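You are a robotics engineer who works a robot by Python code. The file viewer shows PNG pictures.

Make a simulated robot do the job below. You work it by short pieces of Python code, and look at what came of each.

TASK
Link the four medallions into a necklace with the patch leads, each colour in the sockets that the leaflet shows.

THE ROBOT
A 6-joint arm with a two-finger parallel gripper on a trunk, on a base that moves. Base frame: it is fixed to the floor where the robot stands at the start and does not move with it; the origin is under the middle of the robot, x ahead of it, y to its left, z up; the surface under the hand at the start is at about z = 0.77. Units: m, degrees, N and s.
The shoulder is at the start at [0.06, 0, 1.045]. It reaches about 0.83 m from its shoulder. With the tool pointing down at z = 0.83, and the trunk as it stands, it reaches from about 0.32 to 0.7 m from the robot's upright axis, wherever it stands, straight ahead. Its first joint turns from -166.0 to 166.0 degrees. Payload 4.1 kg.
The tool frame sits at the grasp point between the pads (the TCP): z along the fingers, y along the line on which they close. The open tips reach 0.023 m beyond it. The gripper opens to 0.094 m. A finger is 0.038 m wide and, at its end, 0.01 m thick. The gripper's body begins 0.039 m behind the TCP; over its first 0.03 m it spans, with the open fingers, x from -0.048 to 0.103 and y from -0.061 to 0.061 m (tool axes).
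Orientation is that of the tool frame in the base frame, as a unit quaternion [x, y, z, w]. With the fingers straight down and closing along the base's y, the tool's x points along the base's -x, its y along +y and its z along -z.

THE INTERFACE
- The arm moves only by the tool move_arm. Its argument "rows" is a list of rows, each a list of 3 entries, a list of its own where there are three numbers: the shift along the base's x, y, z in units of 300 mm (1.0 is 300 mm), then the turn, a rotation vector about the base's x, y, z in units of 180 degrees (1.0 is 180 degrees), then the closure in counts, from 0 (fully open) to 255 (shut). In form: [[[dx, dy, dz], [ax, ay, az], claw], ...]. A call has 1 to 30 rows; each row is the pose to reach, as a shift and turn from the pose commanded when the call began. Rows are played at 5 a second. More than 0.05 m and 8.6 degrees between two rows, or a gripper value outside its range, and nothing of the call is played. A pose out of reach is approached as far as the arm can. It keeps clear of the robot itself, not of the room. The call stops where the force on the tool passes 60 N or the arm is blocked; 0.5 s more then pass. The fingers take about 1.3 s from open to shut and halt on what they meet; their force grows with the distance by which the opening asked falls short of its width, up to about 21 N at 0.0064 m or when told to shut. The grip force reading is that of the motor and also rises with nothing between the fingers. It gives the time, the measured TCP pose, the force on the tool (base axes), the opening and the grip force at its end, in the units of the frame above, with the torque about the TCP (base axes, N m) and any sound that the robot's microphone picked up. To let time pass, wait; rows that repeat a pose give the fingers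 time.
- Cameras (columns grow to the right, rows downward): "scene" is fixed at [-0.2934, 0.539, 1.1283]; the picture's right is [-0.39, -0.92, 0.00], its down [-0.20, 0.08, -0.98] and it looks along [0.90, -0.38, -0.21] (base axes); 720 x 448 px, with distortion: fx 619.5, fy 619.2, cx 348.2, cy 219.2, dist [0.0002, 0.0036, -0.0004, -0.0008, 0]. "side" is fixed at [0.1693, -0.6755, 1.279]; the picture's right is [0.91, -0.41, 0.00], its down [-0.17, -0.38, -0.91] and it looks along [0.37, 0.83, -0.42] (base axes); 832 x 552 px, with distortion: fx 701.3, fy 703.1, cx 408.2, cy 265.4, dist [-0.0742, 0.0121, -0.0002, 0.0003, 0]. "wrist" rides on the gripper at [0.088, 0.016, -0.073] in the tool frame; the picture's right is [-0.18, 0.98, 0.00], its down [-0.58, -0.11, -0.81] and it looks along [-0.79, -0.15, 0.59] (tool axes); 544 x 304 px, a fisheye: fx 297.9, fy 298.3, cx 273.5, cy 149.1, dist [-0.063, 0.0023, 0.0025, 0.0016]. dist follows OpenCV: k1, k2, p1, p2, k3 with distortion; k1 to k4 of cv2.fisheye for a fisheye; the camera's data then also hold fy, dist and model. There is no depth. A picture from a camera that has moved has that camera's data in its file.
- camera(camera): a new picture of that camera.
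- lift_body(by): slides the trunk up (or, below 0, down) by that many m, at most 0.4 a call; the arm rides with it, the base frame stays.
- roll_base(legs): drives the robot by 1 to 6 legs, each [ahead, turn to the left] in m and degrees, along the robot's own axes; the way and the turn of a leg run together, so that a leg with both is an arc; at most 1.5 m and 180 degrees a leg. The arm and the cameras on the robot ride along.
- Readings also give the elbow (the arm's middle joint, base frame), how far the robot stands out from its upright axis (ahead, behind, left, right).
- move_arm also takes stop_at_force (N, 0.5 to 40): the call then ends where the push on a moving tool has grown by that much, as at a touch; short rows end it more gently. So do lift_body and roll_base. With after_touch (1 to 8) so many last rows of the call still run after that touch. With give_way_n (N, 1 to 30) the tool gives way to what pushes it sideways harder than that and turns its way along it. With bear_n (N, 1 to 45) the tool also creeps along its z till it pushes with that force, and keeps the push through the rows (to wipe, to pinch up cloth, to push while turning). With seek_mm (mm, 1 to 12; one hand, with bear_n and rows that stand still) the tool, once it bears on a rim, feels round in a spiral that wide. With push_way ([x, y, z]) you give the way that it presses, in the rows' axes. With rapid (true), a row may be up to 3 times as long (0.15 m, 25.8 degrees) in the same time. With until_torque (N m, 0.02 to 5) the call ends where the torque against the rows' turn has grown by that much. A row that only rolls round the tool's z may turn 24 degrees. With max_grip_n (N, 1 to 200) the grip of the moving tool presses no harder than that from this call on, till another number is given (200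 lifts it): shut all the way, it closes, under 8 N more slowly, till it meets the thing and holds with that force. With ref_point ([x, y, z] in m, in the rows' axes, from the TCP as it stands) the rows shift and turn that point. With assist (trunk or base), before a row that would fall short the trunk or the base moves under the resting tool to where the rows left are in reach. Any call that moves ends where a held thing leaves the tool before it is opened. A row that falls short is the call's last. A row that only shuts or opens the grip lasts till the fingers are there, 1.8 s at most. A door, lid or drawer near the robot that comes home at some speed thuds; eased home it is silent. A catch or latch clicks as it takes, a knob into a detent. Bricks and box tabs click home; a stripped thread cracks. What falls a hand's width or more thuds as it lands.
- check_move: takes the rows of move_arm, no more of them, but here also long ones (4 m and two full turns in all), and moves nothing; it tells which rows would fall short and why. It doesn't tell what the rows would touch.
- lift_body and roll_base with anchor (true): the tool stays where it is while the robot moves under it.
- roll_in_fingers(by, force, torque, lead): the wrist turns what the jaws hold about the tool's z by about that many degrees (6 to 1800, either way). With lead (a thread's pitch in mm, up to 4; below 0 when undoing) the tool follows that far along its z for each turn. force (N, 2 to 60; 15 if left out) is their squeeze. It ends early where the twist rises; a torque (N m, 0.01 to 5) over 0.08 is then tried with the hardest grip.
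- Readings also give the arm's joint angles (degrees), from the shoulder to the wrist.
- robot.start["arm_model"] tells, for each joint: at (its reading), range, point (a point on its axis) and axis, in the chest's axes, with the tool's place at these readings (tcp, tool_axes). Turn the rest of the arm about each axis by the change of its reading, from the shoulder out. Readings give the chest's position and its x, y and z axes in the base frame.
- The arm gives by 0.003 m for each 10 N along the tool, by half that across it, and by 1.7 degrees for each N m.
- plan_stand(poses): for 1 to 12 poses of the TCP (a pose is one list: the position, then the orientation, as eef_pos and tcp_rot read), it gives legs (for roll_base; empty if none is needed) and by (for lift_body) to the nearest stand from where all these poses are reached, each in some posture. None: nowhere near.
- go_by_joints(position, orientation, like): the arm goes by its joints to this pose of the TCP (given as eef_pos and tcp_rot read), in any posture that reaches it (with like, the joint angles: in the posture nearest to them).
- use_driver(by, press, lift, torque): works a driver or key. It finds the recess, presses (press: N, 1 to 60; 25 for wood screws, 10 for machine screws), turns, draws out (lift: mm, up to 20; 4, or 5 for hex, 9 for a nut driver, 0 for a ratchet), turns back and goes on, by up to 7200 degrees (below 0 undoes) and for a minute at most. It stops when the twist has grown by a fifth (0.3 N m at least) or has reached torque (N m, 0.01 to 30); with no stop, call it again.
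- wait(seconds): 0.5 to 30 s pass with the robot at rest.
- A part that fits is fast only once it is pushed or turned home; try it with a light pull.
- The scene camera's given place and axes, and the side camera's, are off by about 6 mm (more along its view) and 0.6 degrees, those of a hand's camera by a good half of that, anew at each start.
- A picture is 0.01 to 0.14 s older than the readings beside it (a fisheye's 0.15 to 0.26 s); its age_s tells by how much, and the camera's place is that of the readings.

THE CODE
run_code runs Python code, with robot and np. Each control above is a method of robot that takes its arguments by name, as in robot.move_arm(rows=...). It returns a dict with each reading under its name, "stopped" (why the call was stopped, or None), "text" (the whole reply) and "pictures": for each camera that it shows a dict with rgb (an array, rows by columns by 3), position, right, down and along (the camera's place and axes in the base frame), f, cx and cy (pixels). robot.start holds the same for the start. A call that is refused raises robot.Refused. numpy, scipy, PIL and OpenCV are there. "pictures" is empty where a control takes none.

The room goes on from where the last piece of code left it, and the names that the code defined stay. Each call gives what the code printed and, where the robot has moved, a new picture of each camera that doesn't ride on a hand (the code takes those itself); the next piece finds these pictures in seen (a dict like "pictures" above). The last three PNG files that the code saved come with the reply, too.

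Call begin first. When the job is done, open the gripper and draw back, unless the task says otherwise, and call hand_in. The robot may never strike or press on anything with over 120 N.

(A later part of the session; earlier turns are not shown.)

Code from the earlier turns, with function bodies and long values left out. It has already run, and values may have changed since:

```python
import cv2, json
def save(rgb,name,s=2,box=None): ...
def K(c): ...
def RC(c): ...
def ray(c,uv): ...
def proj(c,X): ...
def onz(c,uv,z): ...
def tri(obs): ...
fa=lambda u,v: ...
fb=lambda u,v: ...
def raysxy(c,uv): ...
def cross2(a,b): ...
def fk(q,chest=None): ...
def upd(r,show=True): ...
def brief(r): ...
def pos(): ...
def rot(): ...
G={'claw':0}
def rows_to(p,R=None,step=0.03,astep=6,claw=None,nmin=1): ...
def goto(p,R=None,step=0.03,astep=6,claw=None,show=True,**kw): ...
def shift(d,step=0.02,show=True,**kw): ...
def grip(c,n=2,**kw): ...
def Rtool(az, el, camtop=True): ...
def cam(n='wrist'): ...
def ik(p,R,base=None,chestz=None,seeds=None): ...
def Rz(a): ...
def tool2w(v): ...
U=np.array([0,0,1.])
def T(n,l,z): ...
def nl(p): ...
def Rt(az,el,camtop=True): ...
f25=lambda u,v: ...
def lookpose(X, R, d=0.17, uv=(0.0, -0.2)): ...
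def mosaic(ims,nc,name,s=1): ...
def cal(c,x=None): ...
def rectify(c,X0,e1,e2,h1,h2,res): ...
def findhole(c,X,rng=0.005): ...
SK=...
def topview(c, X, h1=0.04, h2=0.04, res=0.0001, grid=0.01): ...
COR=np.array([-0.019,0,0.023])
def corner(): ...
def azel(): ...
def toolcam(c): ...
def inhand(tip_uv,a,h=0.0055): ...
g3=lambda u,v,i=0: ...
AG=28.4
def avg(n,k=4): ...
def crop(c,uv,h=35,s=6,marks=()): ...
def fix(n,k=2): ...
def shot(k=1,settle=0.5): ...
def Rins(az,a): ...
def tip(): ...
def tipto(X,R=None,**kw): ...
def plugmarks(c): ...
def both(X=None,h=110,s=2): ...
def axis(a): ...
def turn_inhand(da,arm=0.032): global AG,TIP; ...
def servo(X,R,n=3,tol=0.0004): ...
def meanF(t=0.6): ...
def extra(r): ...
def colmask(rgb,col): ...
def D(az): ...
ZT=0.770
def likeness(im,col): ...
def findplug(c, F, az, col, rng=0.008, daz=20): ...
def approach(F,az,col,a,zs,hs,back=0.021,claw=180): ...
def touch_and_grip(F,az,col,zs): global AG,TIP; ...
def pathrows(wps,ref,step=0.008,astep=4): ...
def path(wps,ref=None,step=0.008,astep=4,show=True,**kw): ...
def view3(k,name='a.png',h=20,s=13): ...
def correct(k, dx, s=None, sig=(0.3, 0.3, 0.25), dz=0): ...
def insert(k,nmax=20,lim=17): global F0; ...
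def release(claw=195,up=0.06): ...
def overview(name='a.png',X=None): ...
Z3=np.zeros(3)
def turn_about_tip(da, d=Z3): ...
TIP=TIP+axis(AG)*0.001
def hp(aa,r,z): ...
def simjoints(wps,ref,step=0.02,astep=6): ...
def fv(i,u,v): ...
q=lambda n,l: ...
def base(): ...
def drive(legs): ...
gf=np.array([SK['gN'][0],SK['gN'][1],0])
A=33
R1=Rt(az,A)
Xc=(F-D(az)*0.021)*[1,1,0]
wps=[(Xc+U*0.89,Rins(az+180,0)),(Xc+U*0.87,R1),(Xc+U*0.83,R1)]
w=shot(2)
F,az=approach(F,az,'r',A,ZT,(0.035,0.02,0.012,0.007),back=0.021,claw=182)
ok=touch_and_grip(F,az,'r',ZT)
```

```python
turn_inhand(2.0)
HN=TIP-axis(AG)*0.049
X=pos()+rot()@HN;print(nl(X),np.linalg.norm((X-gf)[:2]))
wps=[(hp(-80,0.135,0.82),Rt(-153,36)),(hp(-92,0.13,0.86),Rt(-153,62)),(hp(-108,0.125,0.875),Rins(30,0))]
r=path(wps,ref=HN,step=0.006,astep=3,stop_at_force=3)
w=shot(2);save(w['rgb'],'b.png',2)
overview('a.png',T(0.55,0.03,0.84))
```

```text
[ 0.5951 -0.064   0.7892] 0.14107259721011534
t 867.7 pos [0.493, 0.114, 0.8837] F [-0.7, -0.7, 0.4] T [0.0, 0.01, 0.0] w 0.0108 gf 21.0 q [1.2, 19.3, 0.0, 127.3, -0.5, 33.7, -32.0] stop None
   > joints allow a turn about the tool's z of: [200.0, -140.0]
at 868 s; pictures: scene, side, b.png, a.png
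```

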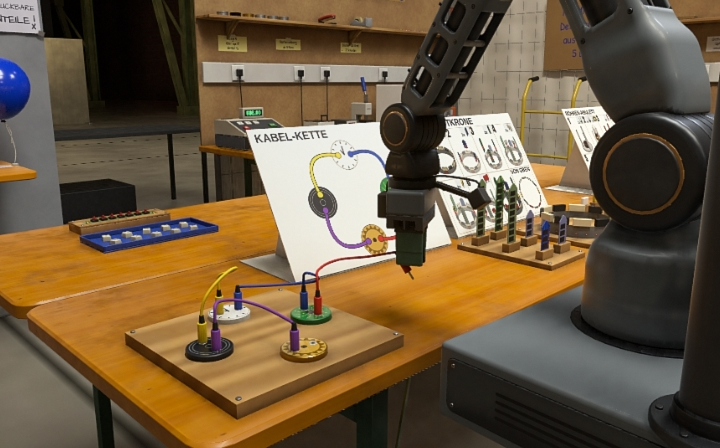

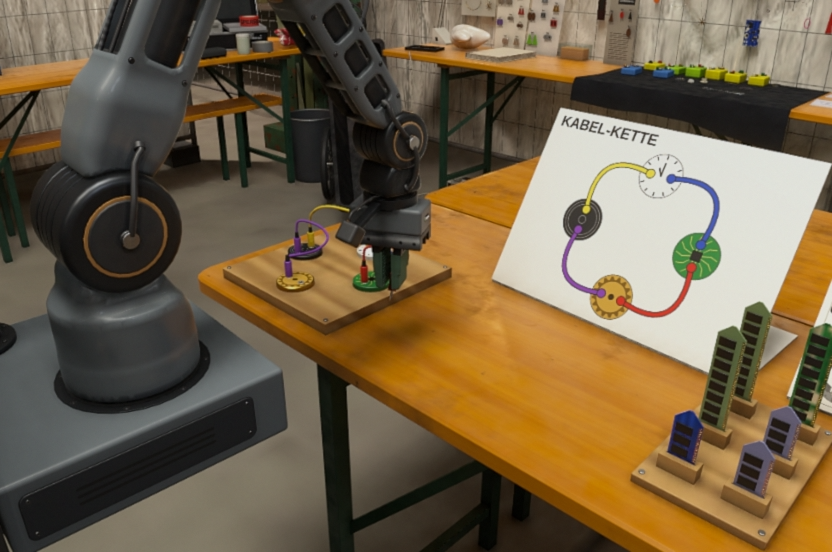

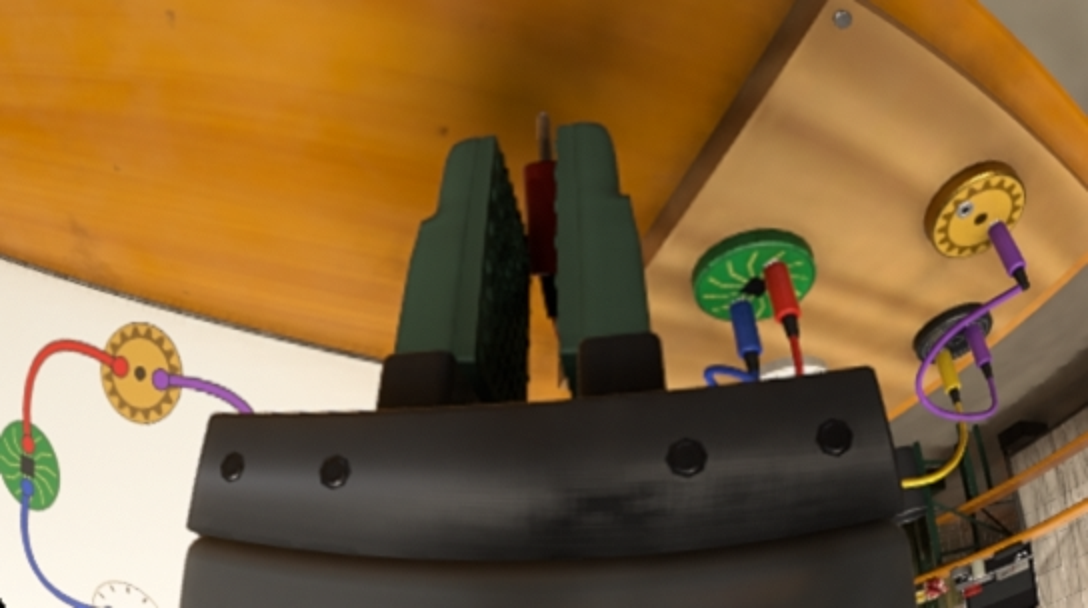

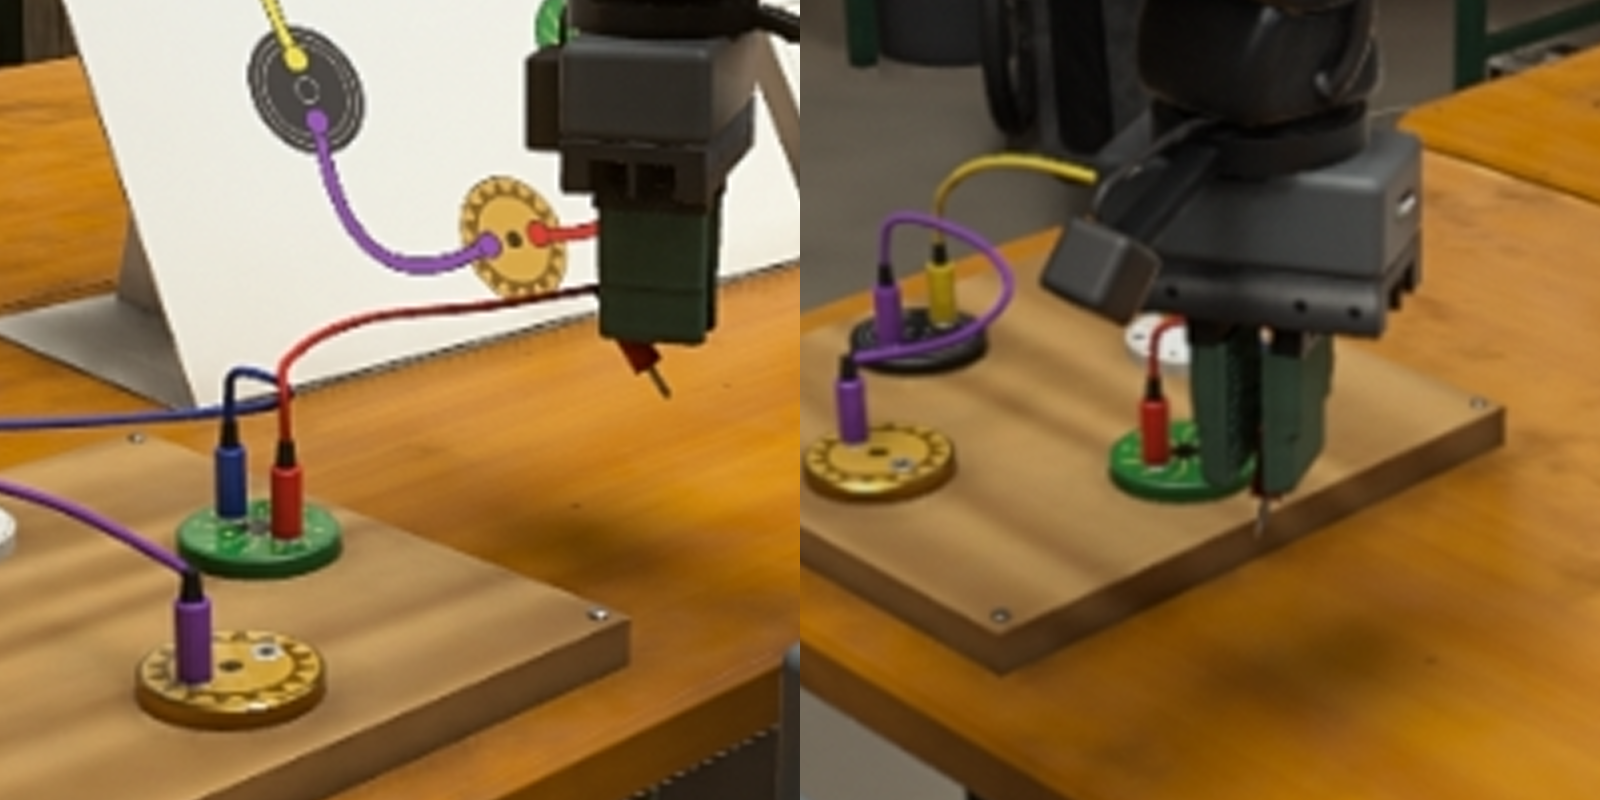

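```python
r=upd(robot.roll_base(legs=[[-0.08,0]],anchor=True));print(base())
w=shot(2);X=pos()+rot()@HN;print(nl(X),np.linalg.norm((X-gf)[:2]))
k='oR';AZ=50;RI=Rins(AZ,AG)
wps=[(hp(-135,0.12,0.878),Rins(AZ,5)),(hp(-165,0.115,0.878),Rins(AZ,25)),(hp(-195,0.11,0.876),RI),(SK[k]+U*(0.049+0.028),RI),(SK[k]+U*0.037,RI)]
simjoints(wps,HN,0.02,6)
```

```text
t 870.4 pos [0.4931, 0.1165, 0.8843] F [0.4, -0.6, 0.1] T [-0.01, 0.04, 0.0] w 0.0108 gf 21.4 q [1.1, 29.6, 0.0, 109.7, 0.1, 40.8, -32.9] stop None
[ 0.0129 -0.0367 -1.1   ]
[ 0.5247 -0.0446  0.8757] 0.12419264208455574
[  0.5  27.7   0.  113.1   1.5  38.3 -38.4]
[  0.   26.    0.  116.1   3.1  36.3 -44.1]
[ -0.5  24.4   0.  118.9   5.   34.4 -50.1]
[ -1.   22.8   0.  121.6   7.1  32.6 -56.2]
[ -1.3  21.3   0.  125.2  16.4  28.1 -64.2]
[ -1.6  20.1   0.  128.6  28.9  24.1 -75.4]
[ -2.1  19.3   0.  132.   45.3  21.4 -90.8]
[  -2.6   18.9    0.   135.1   65.3   20.5 -109.7]
[  -5.    19.7    0.   135.8   79.2   20.5 -121.2]
[  -7.4   20.8    0.   136.3   92.8   21.4 -132.4]
[  -9.9   22.1    0.   136.6  105.3   23.2 -142.4]
[ -11.9   23.7    0.   133.9  105.1   22.2 -140.3]
[ -13.7   25.4    0.   131.1  104.5   21.2 -137.8]
[ -15.4   27.1    0.   128.2  103.4   20.3 -134.9]
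[ -15.4   30.6    0.   127.7  111.1   21.2 -143.1]
[ -15.4   34.2    0.   127.   117.6   22.4 -150.2]
at 871 s; pictures: scene, side
```

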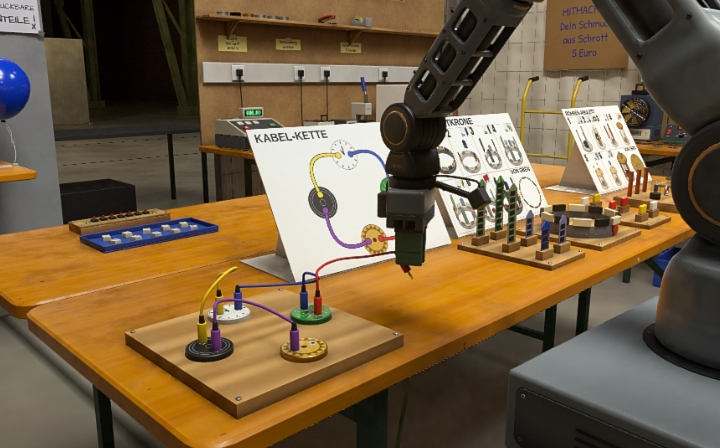

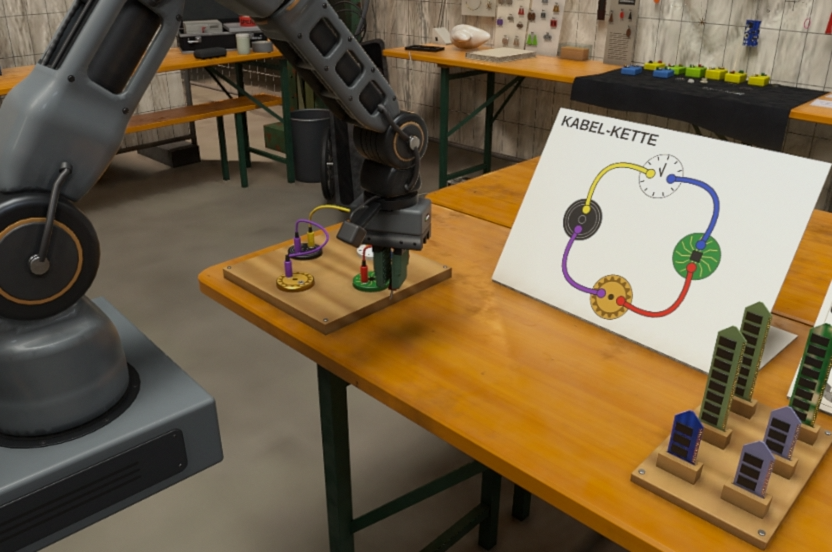

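```python
r=path(wps[:3],ref=HN,step=0.005,astep=2,stop_at_force=3)
w=shot(2);save(w['rgb'],'b.png',2);print(nl(tip()),azel())
a,b=fix('scene',4),fix('side',4)
X=tip()
mosaic([crop(a,proj(a,T(0.52,0.1,0.84)),80,4),crop(a,proj(a,X+U*0.025),32,10,[proj(a,X+U*d) for d in (0,0.012,0.039,0.049)]),crop(b,proj(b,T(0.52,0.1,0.84)),80,4)],3,'a.png')
```

```text
t 879.2 pos [0.3861, 0.2266, 0.8697] F [-0.4, -0.4, -0.2] T [-0.02, -0.01, 0.0] w 0.0108 gf 20.6 q [-9.6, 22.0, 0.0, 136.5, 104.2, 23.2, -141.4] stop None
   > joints allow a turn about the tool's z of: [310.0, -30.0]
[0.4554 0.1007 0.8278] [50.08 54.96  0.24]
at 880 s; pictures: scene, side, b.png, a.png
```

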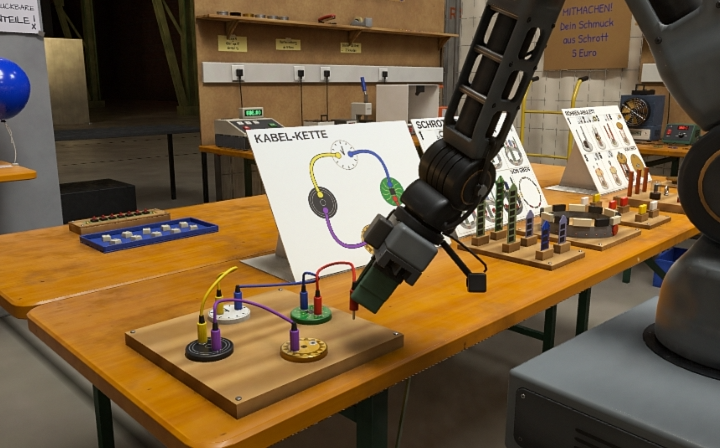

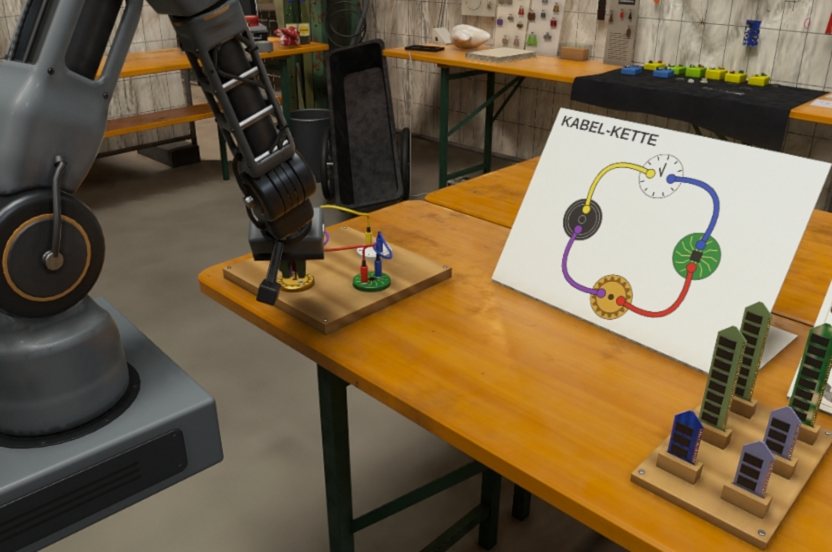

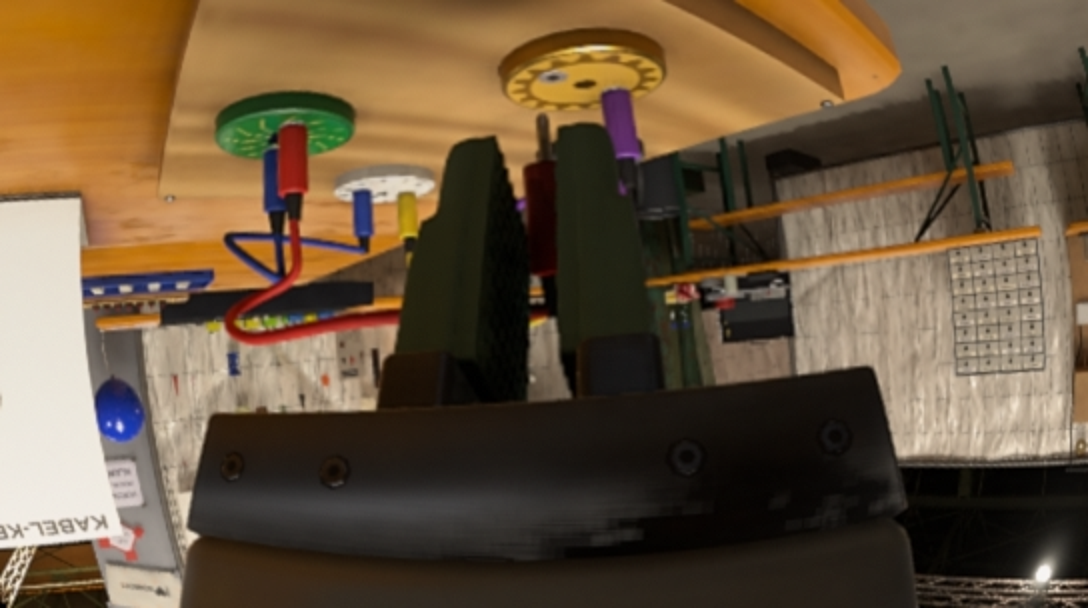

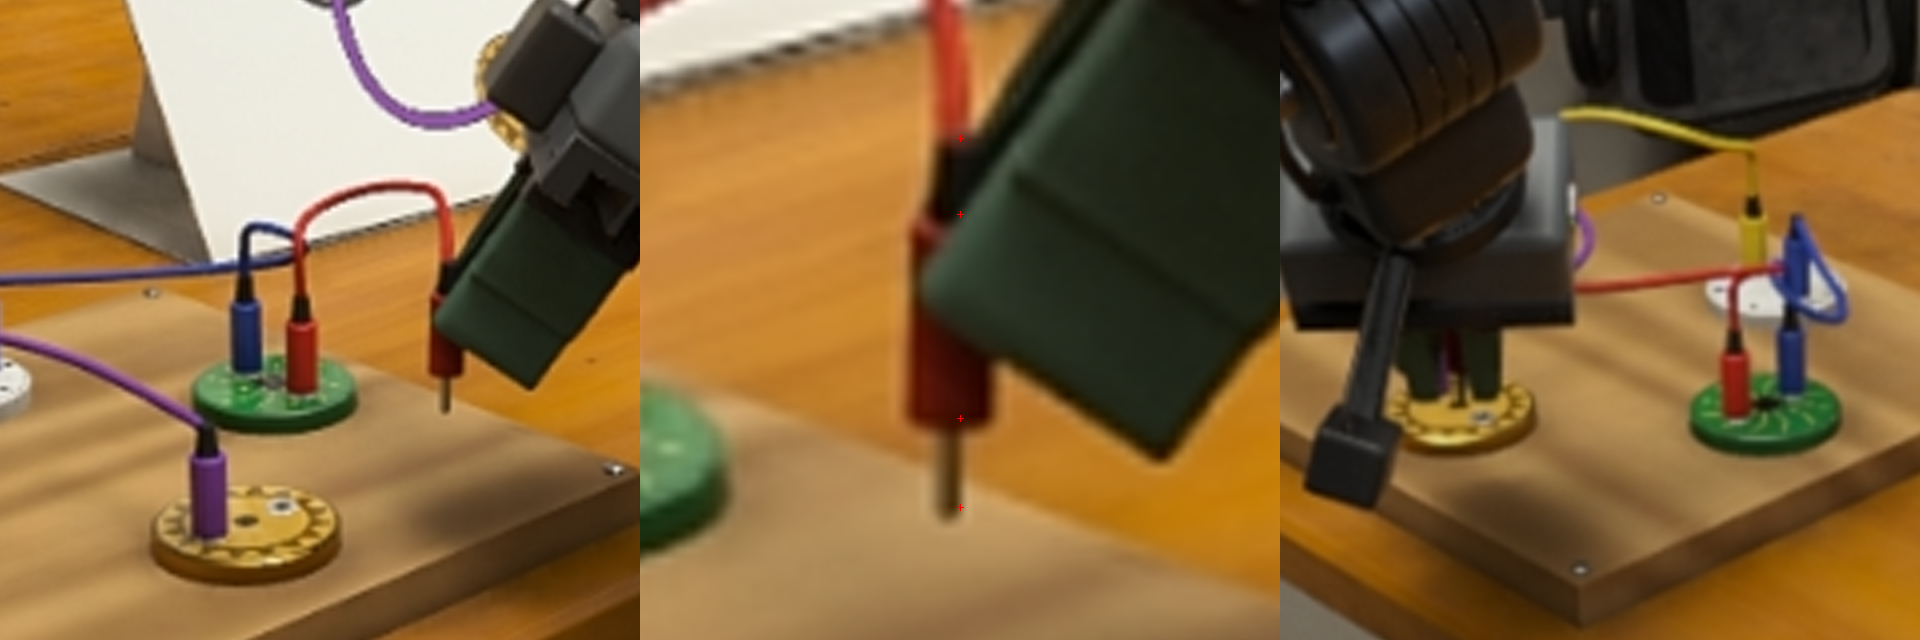

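```python
turn_inhand(-1.0);RI=Rins(AZ,AG)
path([(SK[k]+U*0.028-D(AZ)*0.003,RI)],step=0.004,astep=2,stop_at_force=3,show=False);shot()
path([(SK[k]+U*0.016,RI)],step=0.003,stop_at_force=3,show=False);shot()
path([(SK[k]+U*0.009,RI)],step=0.003,stop_at_force=3,show=False);shot()
path([(SK[k]+U*0.0045,RI)],step=0.002,stop_at_force=3)
mosaic(both(T(0.52,0.12,0.83),70,5),2,'b.png')
view3(k)
```

```text
t 887.3 pos [0.4061, 0.2778, 0.8412] F [-1.4, -0.1, 0.0] T [-0.01, -0.02, -0.04] w 0.0107 gf 21.1 q [-15.4, 31.1, 0.0, 127.2, 109.2, 20.9, -141.2] stop None
   > joints allow a turn about the tool's z of: [310.0, -30.0]
tip-socket by readings [-1.   2.8  4. ] [50.78 55.48  0.39]
at 888 s; pictures: scene, side, b.png, a.png
```

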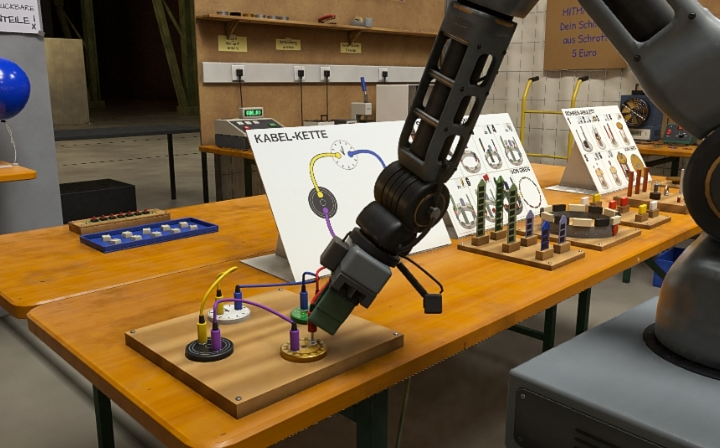

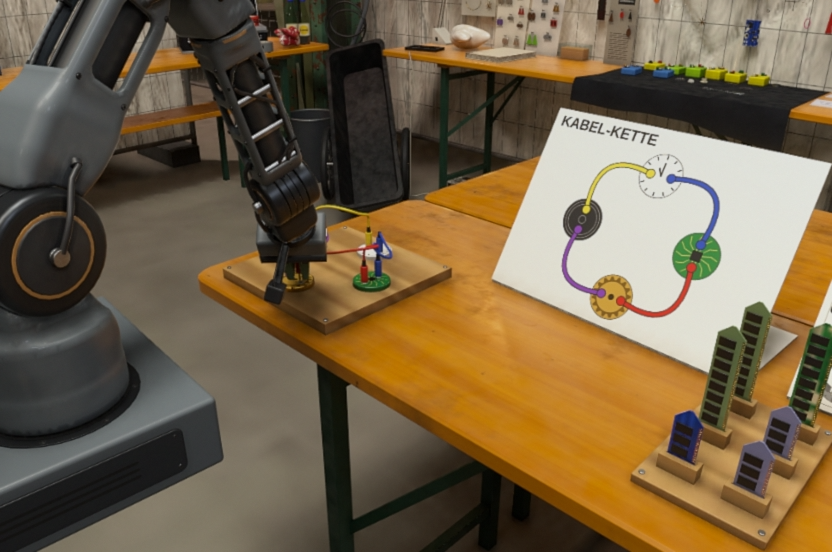

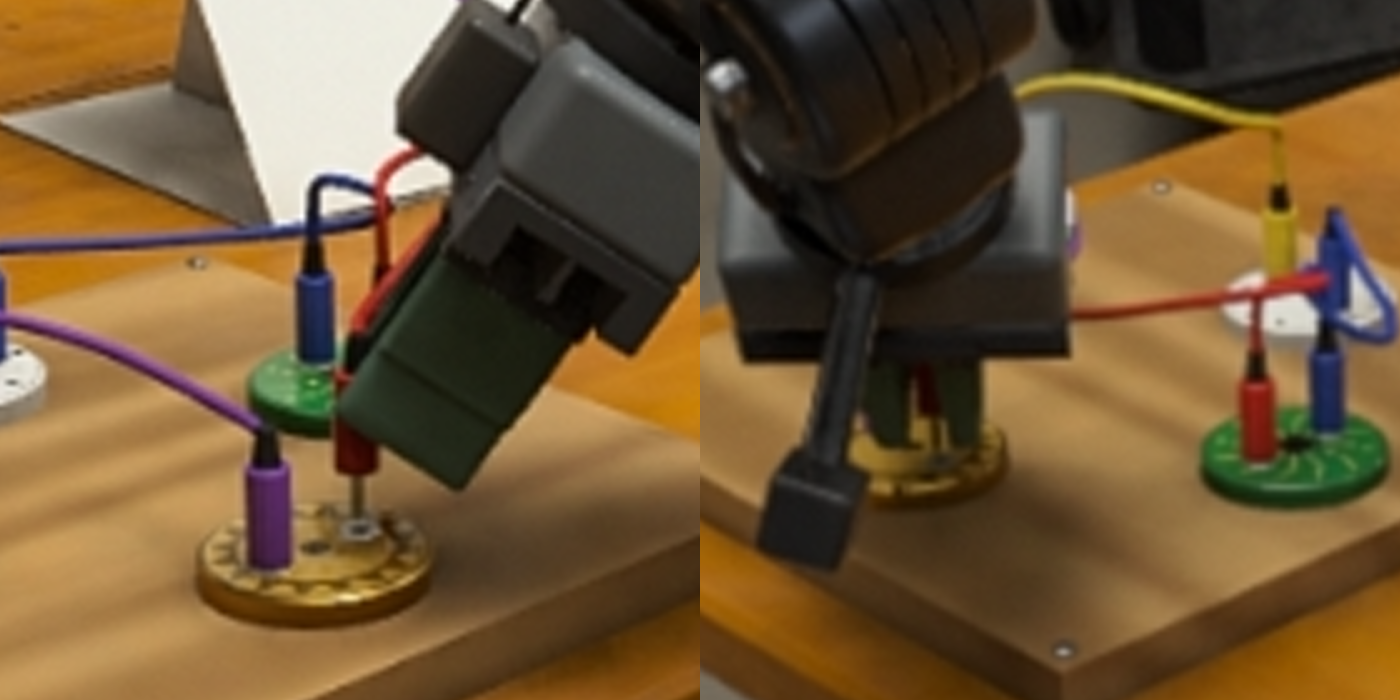

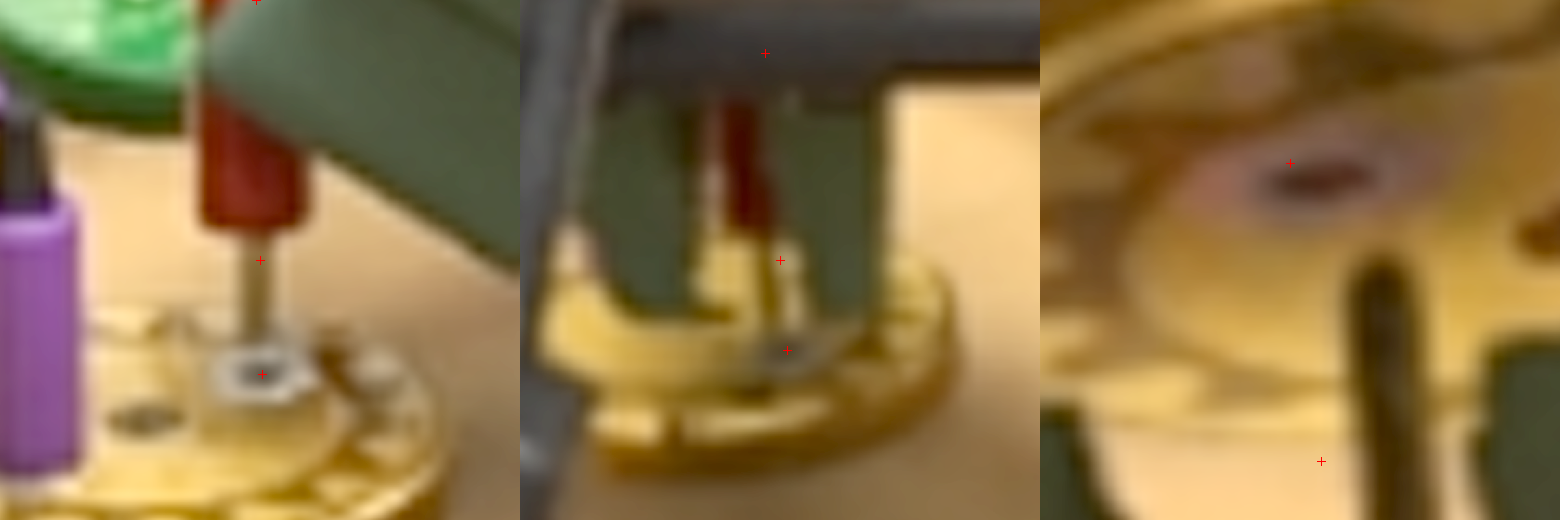

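```python
correct(k,(5,None,-54),dz=-0.001)
view3(k)
```

```text
shift mm [ 1.2135 -1.6001] res [ 0. -0.]
tip-socket by readings [-0.2 -0.6  4.3] [50.65 55.6   0.39]
at 889 s; pictures: scene, side, a.png
```

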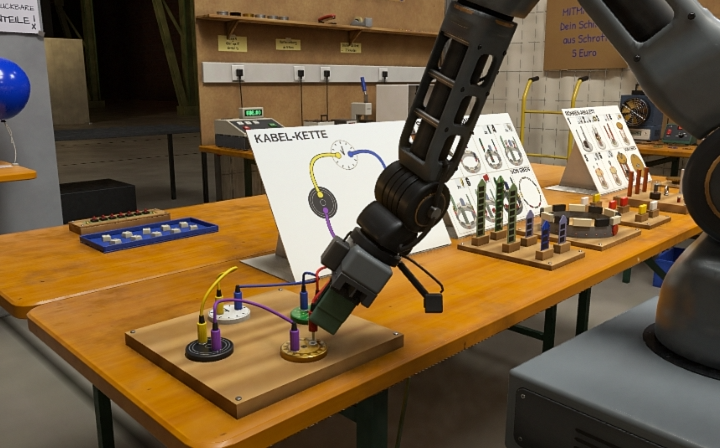

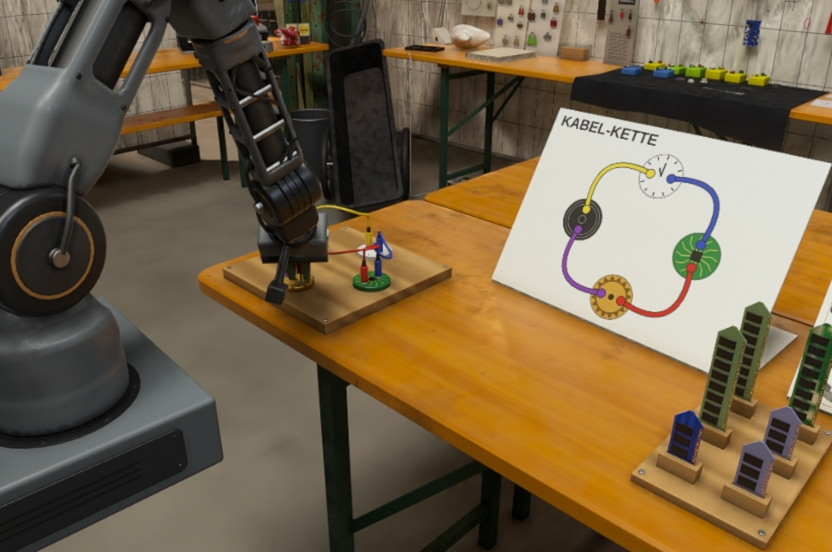

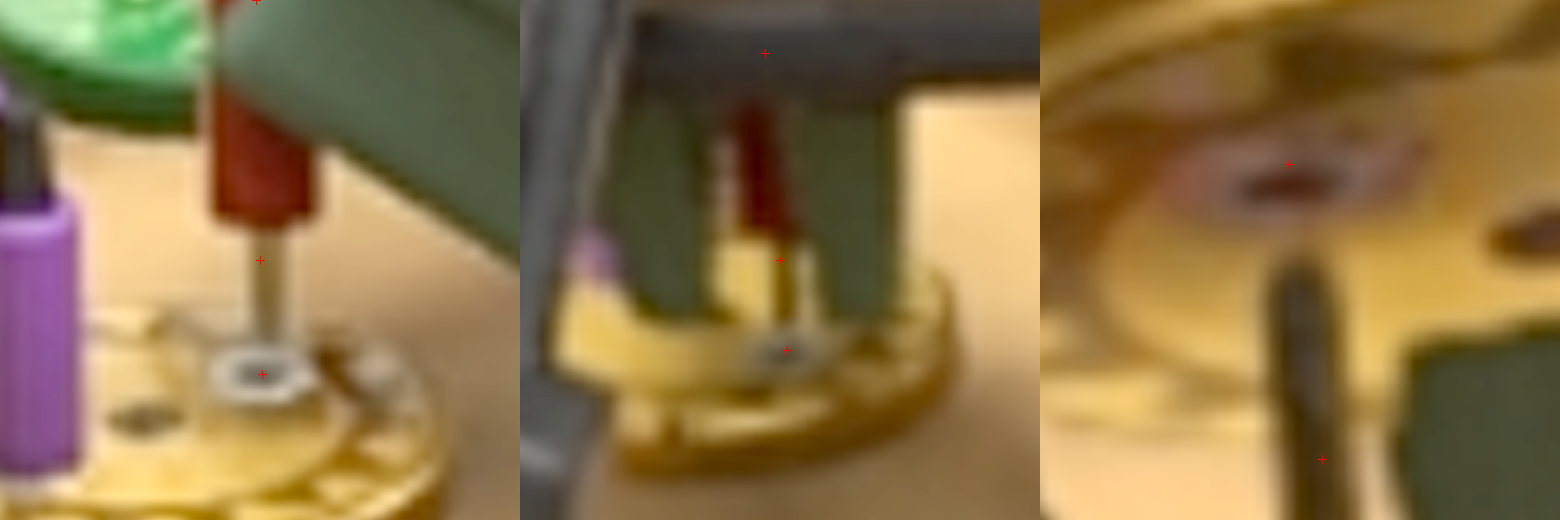

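```python
correct(k,(-5,None,0),dz=-0.002)
view3(k)
```

```text
shift mm [0.3595 0.3398] res [-0. -0.]
tip-socket by readings [0.4 1.4 0.7] [50.68 55.55  0.39]
at 891 s; pictures: scene, side, a.png
```

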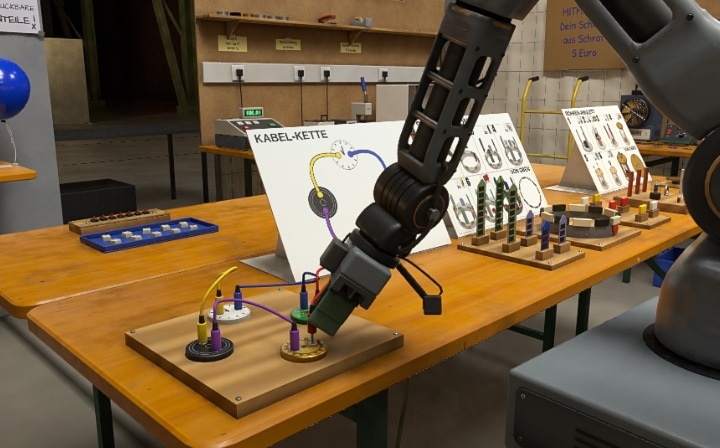

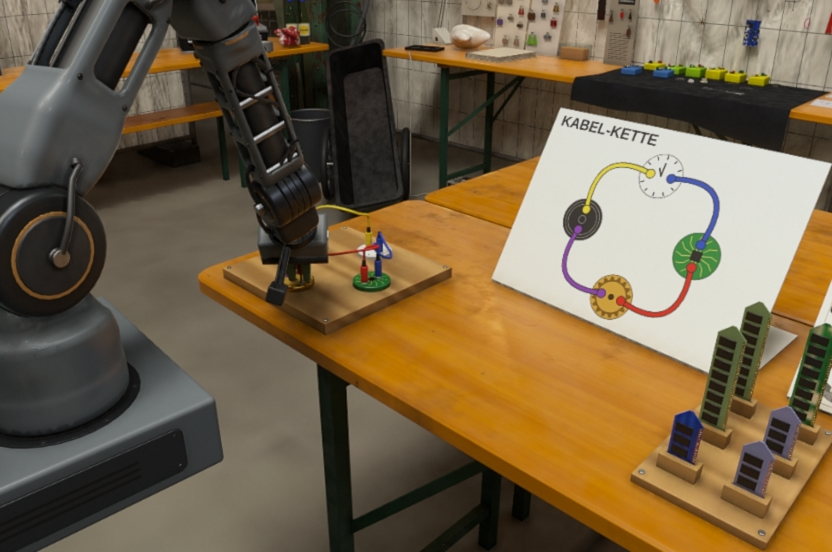

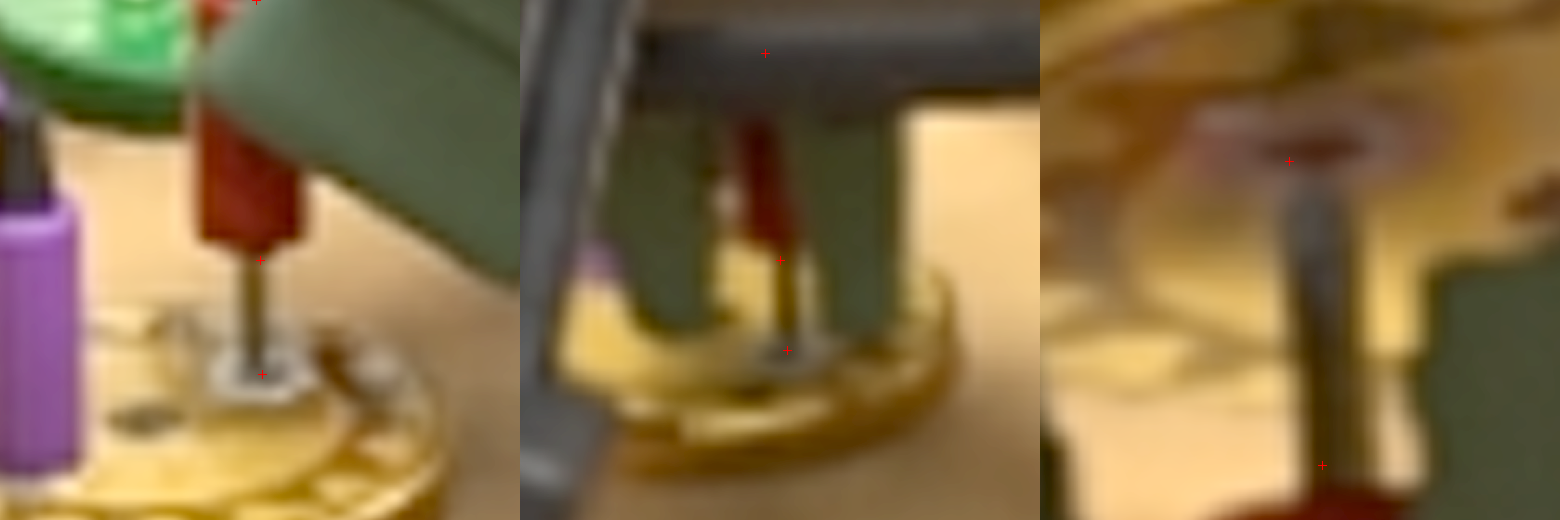

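```python
correct(k,(4,None,0))
sn=insert(k);print(sn)
view3(k)
```

```text
shift mm [-0.2897 -0.2701] res [0. 0.]
0 cmd 0.3 z 1.7 [ 0.1  0.1 -0.2] []
1 cmd -1.0 z -1.2 [-0.5 -0.2  0.7] []
2 cmd -2.3 z -1.2 [-0.6 -0.6  0.1] []
3 cmd -3.6 z -2.1 [ 0.1 -0.5  2.9] []
4 cmd -4.9 z -2.7 [-0.2 -0.1  3.8] []
5 cmd -6.2 z -3.0 [-0.8 -0.1  4.1] []
6 cmd -7.5 z -5.8 [-0.4 -0.2  3. ] []
7 cmd -8.8 z -6.2 [-0.2  0.   4. ] []
8 cmd -10.1 z -7.4 [-0.7 -0.6  7.2] []
9 cmd -11.4 z -8.2 [-1.1 -0.7  8.6] []
10 cmd -12.7 z -8.5 [-1.  -0.4  9.2] []
11 cmd -14.0 z -7.9 [-1.1 -0.4 11.1] []
12 cmd -15.3 z -10.6 [-0.9 -0.4  9. ] []
13 cmd -16.6 z -12.7 [-0.1  1.6  8.7] ['heard: snap']
True
tip-socket by readings [  0.8   0.3 -13. ] [50.63 54.78  0.33]
at 909 s; pictures: scene, side, a.png
```

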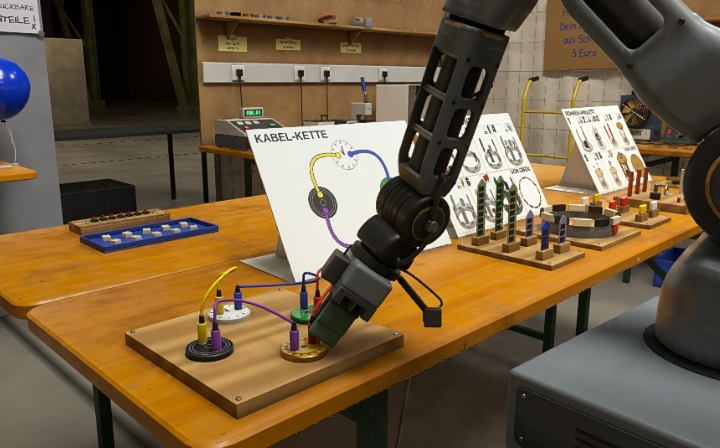

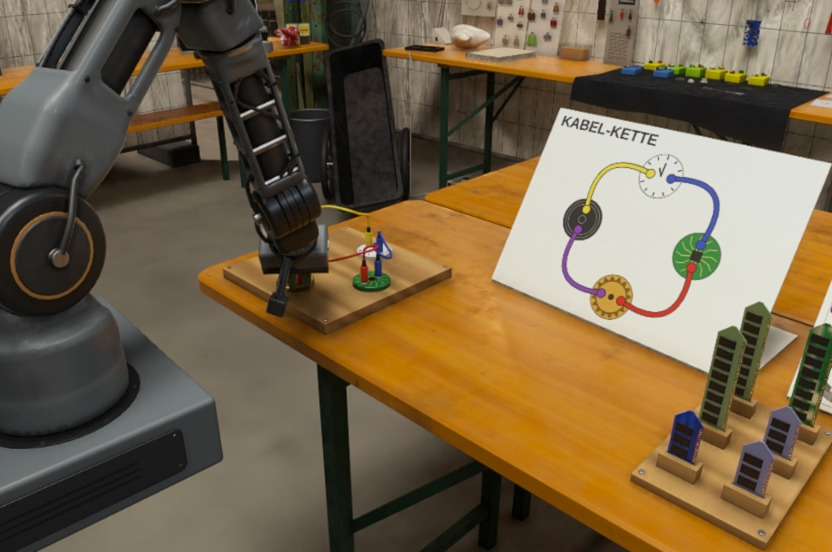

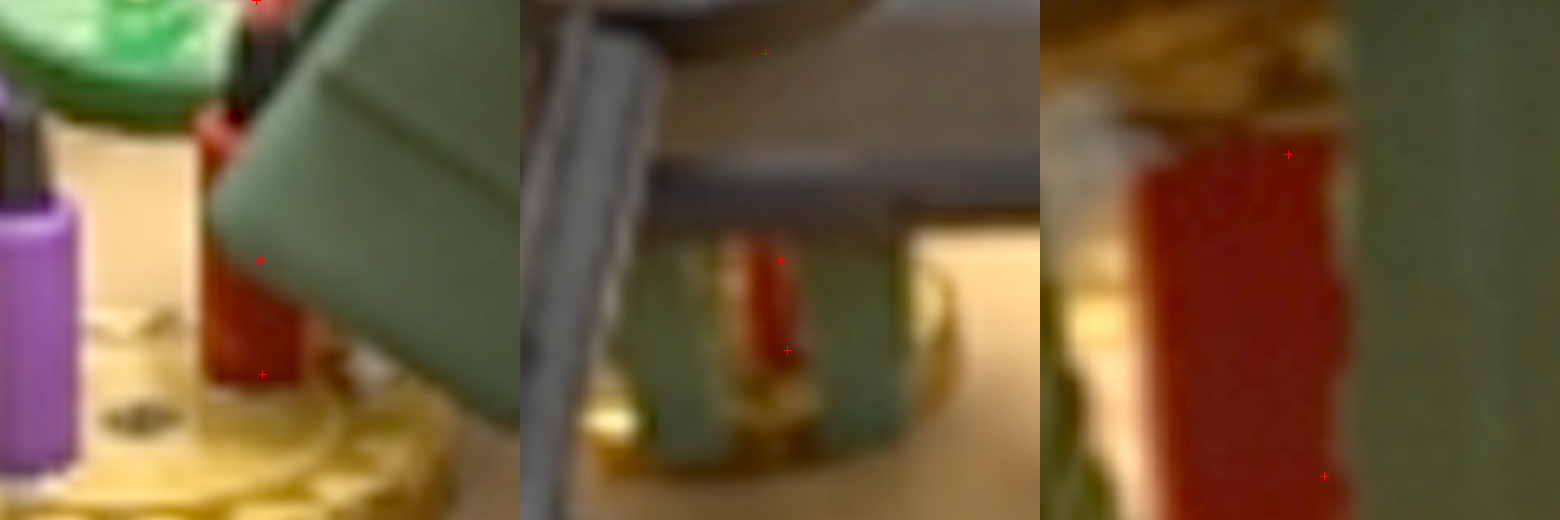

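```python
release(claw=205,up=0.09)
upd(robot.wait(seconds=1.0),False)
overview('a.png')
```

```text
[0.3 1.3 7.7] [] [0.3 1.6 4.6] [] [0.5 0.8 0.4] [] t 912.2 pos [0.4076, 0.2747, 0.8245] F [-0.3, 0.4, 0.4] T [0.04, -0.01, 0.01] w 0.0184 gf 0.0 q [-15.1, 34.2, 0.0, 126.5, 114.7, 22.0, -147.4] stop None
   > mean force: [0.28, 0.4, 0.26]
   > joints allow a turn about the tool's z of: [320.0, -20.0]
t 915.5 pos [0.4024, 0.2592, 0.9386] F [0.4, 0.6, -1.1] T [0.0, 0.01, -0.03] w 0.0183 gf 0.0 q [-13.4, 13.6, 0.0, 129.9, 69.2, 22.2, -100.2] stop None
   > joints allow a turn about the tool's z of: [270.0, -70.0]
at 916 s; pictures: scene, side, a.png
```

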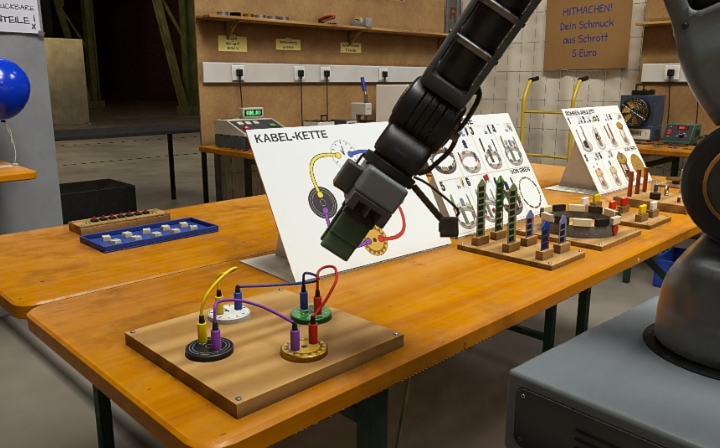

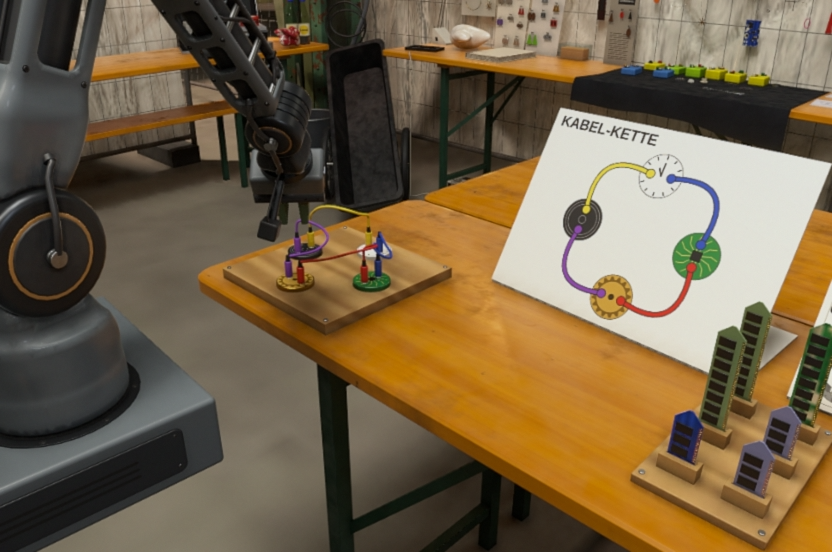

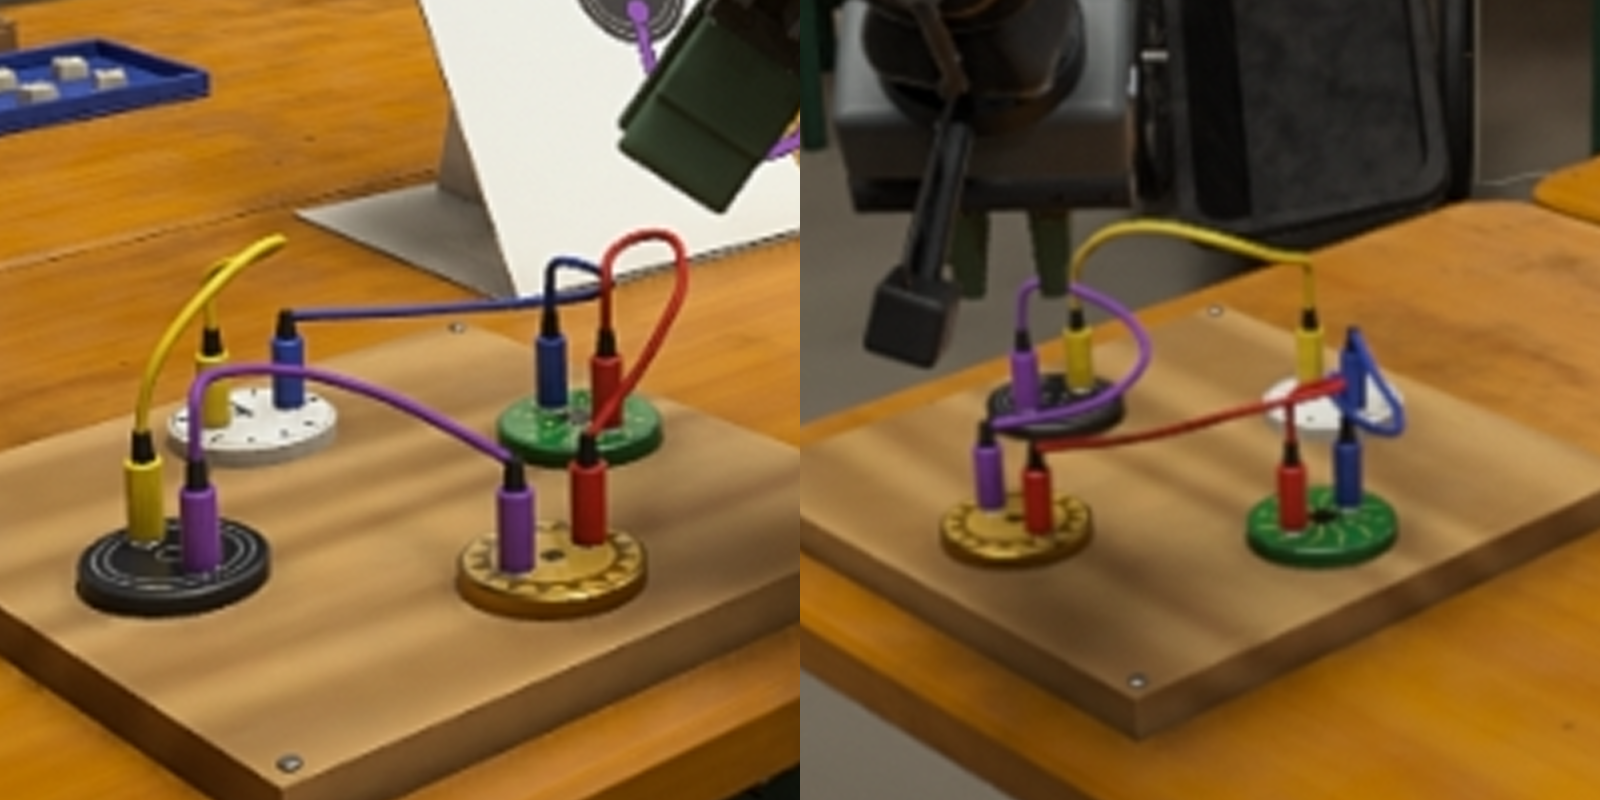

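```python
r=path([(T(0.47,0.12,1.0),Rins(20,0)),(T(0.52,0.15,1.03),Rins(0,-20))],ref=Z3,step=0.012,astep=4)
grip(0,2);upd(robot.wait(seconds=3),False)
w=shot(3);a,b=fix('scene',6),fix('side',6)
top=topview(w,T(0.58,0.15,0.80),0.15,0.15,0.0004,0.05)
lf=cv2.resize(b['rgb'][100:380,490:830],(912,751),interpolation=cv2.INTER_CUBIC)
save(np.hstack([top,lf]),'a.png',1)
ims=[]
for c in (a,b):
    for kk in ('wL','bF','bN','oL','oR','gN','gF','wR'):
        ims.append(crop(c,proj(c,SK[kk]+U*0.014),17,7,[proj(c,SK[kk]+U*d) for d in (0,0.027)]))
mosaic(ims,8,'b.png')
```

```text
t 920.9 pos [0.4387, 0.3146, 1.032] F [-0.7, 0.3, 0.2] T [-0.03, 0.02, 0.02] w 0.0183 gf 0.1 q [-21.7, 35.9, 0.0, 72.8, 6.7, 90.5, 19.2] stop None
   > joints allow a turn about the tool's z of: [150.0, -190.0]
t 922.4 pos [0.4387, 0.3149, 1.0316] F [0.3, -0.2, 0.1] T [0.02, 0.0, 0.02] w 0.0935 gf 0.0 q [-21.8, 35.9, 0.0, 72.8, 6.7, 90.5, 19.2] stop None
   > mean force: [0.01, 0.07, -0.27]
   > joints allow a turn about the tool's z of: [150.0, -190.0]
at 926 s; pictures: scene, side, a.png, b.png
```

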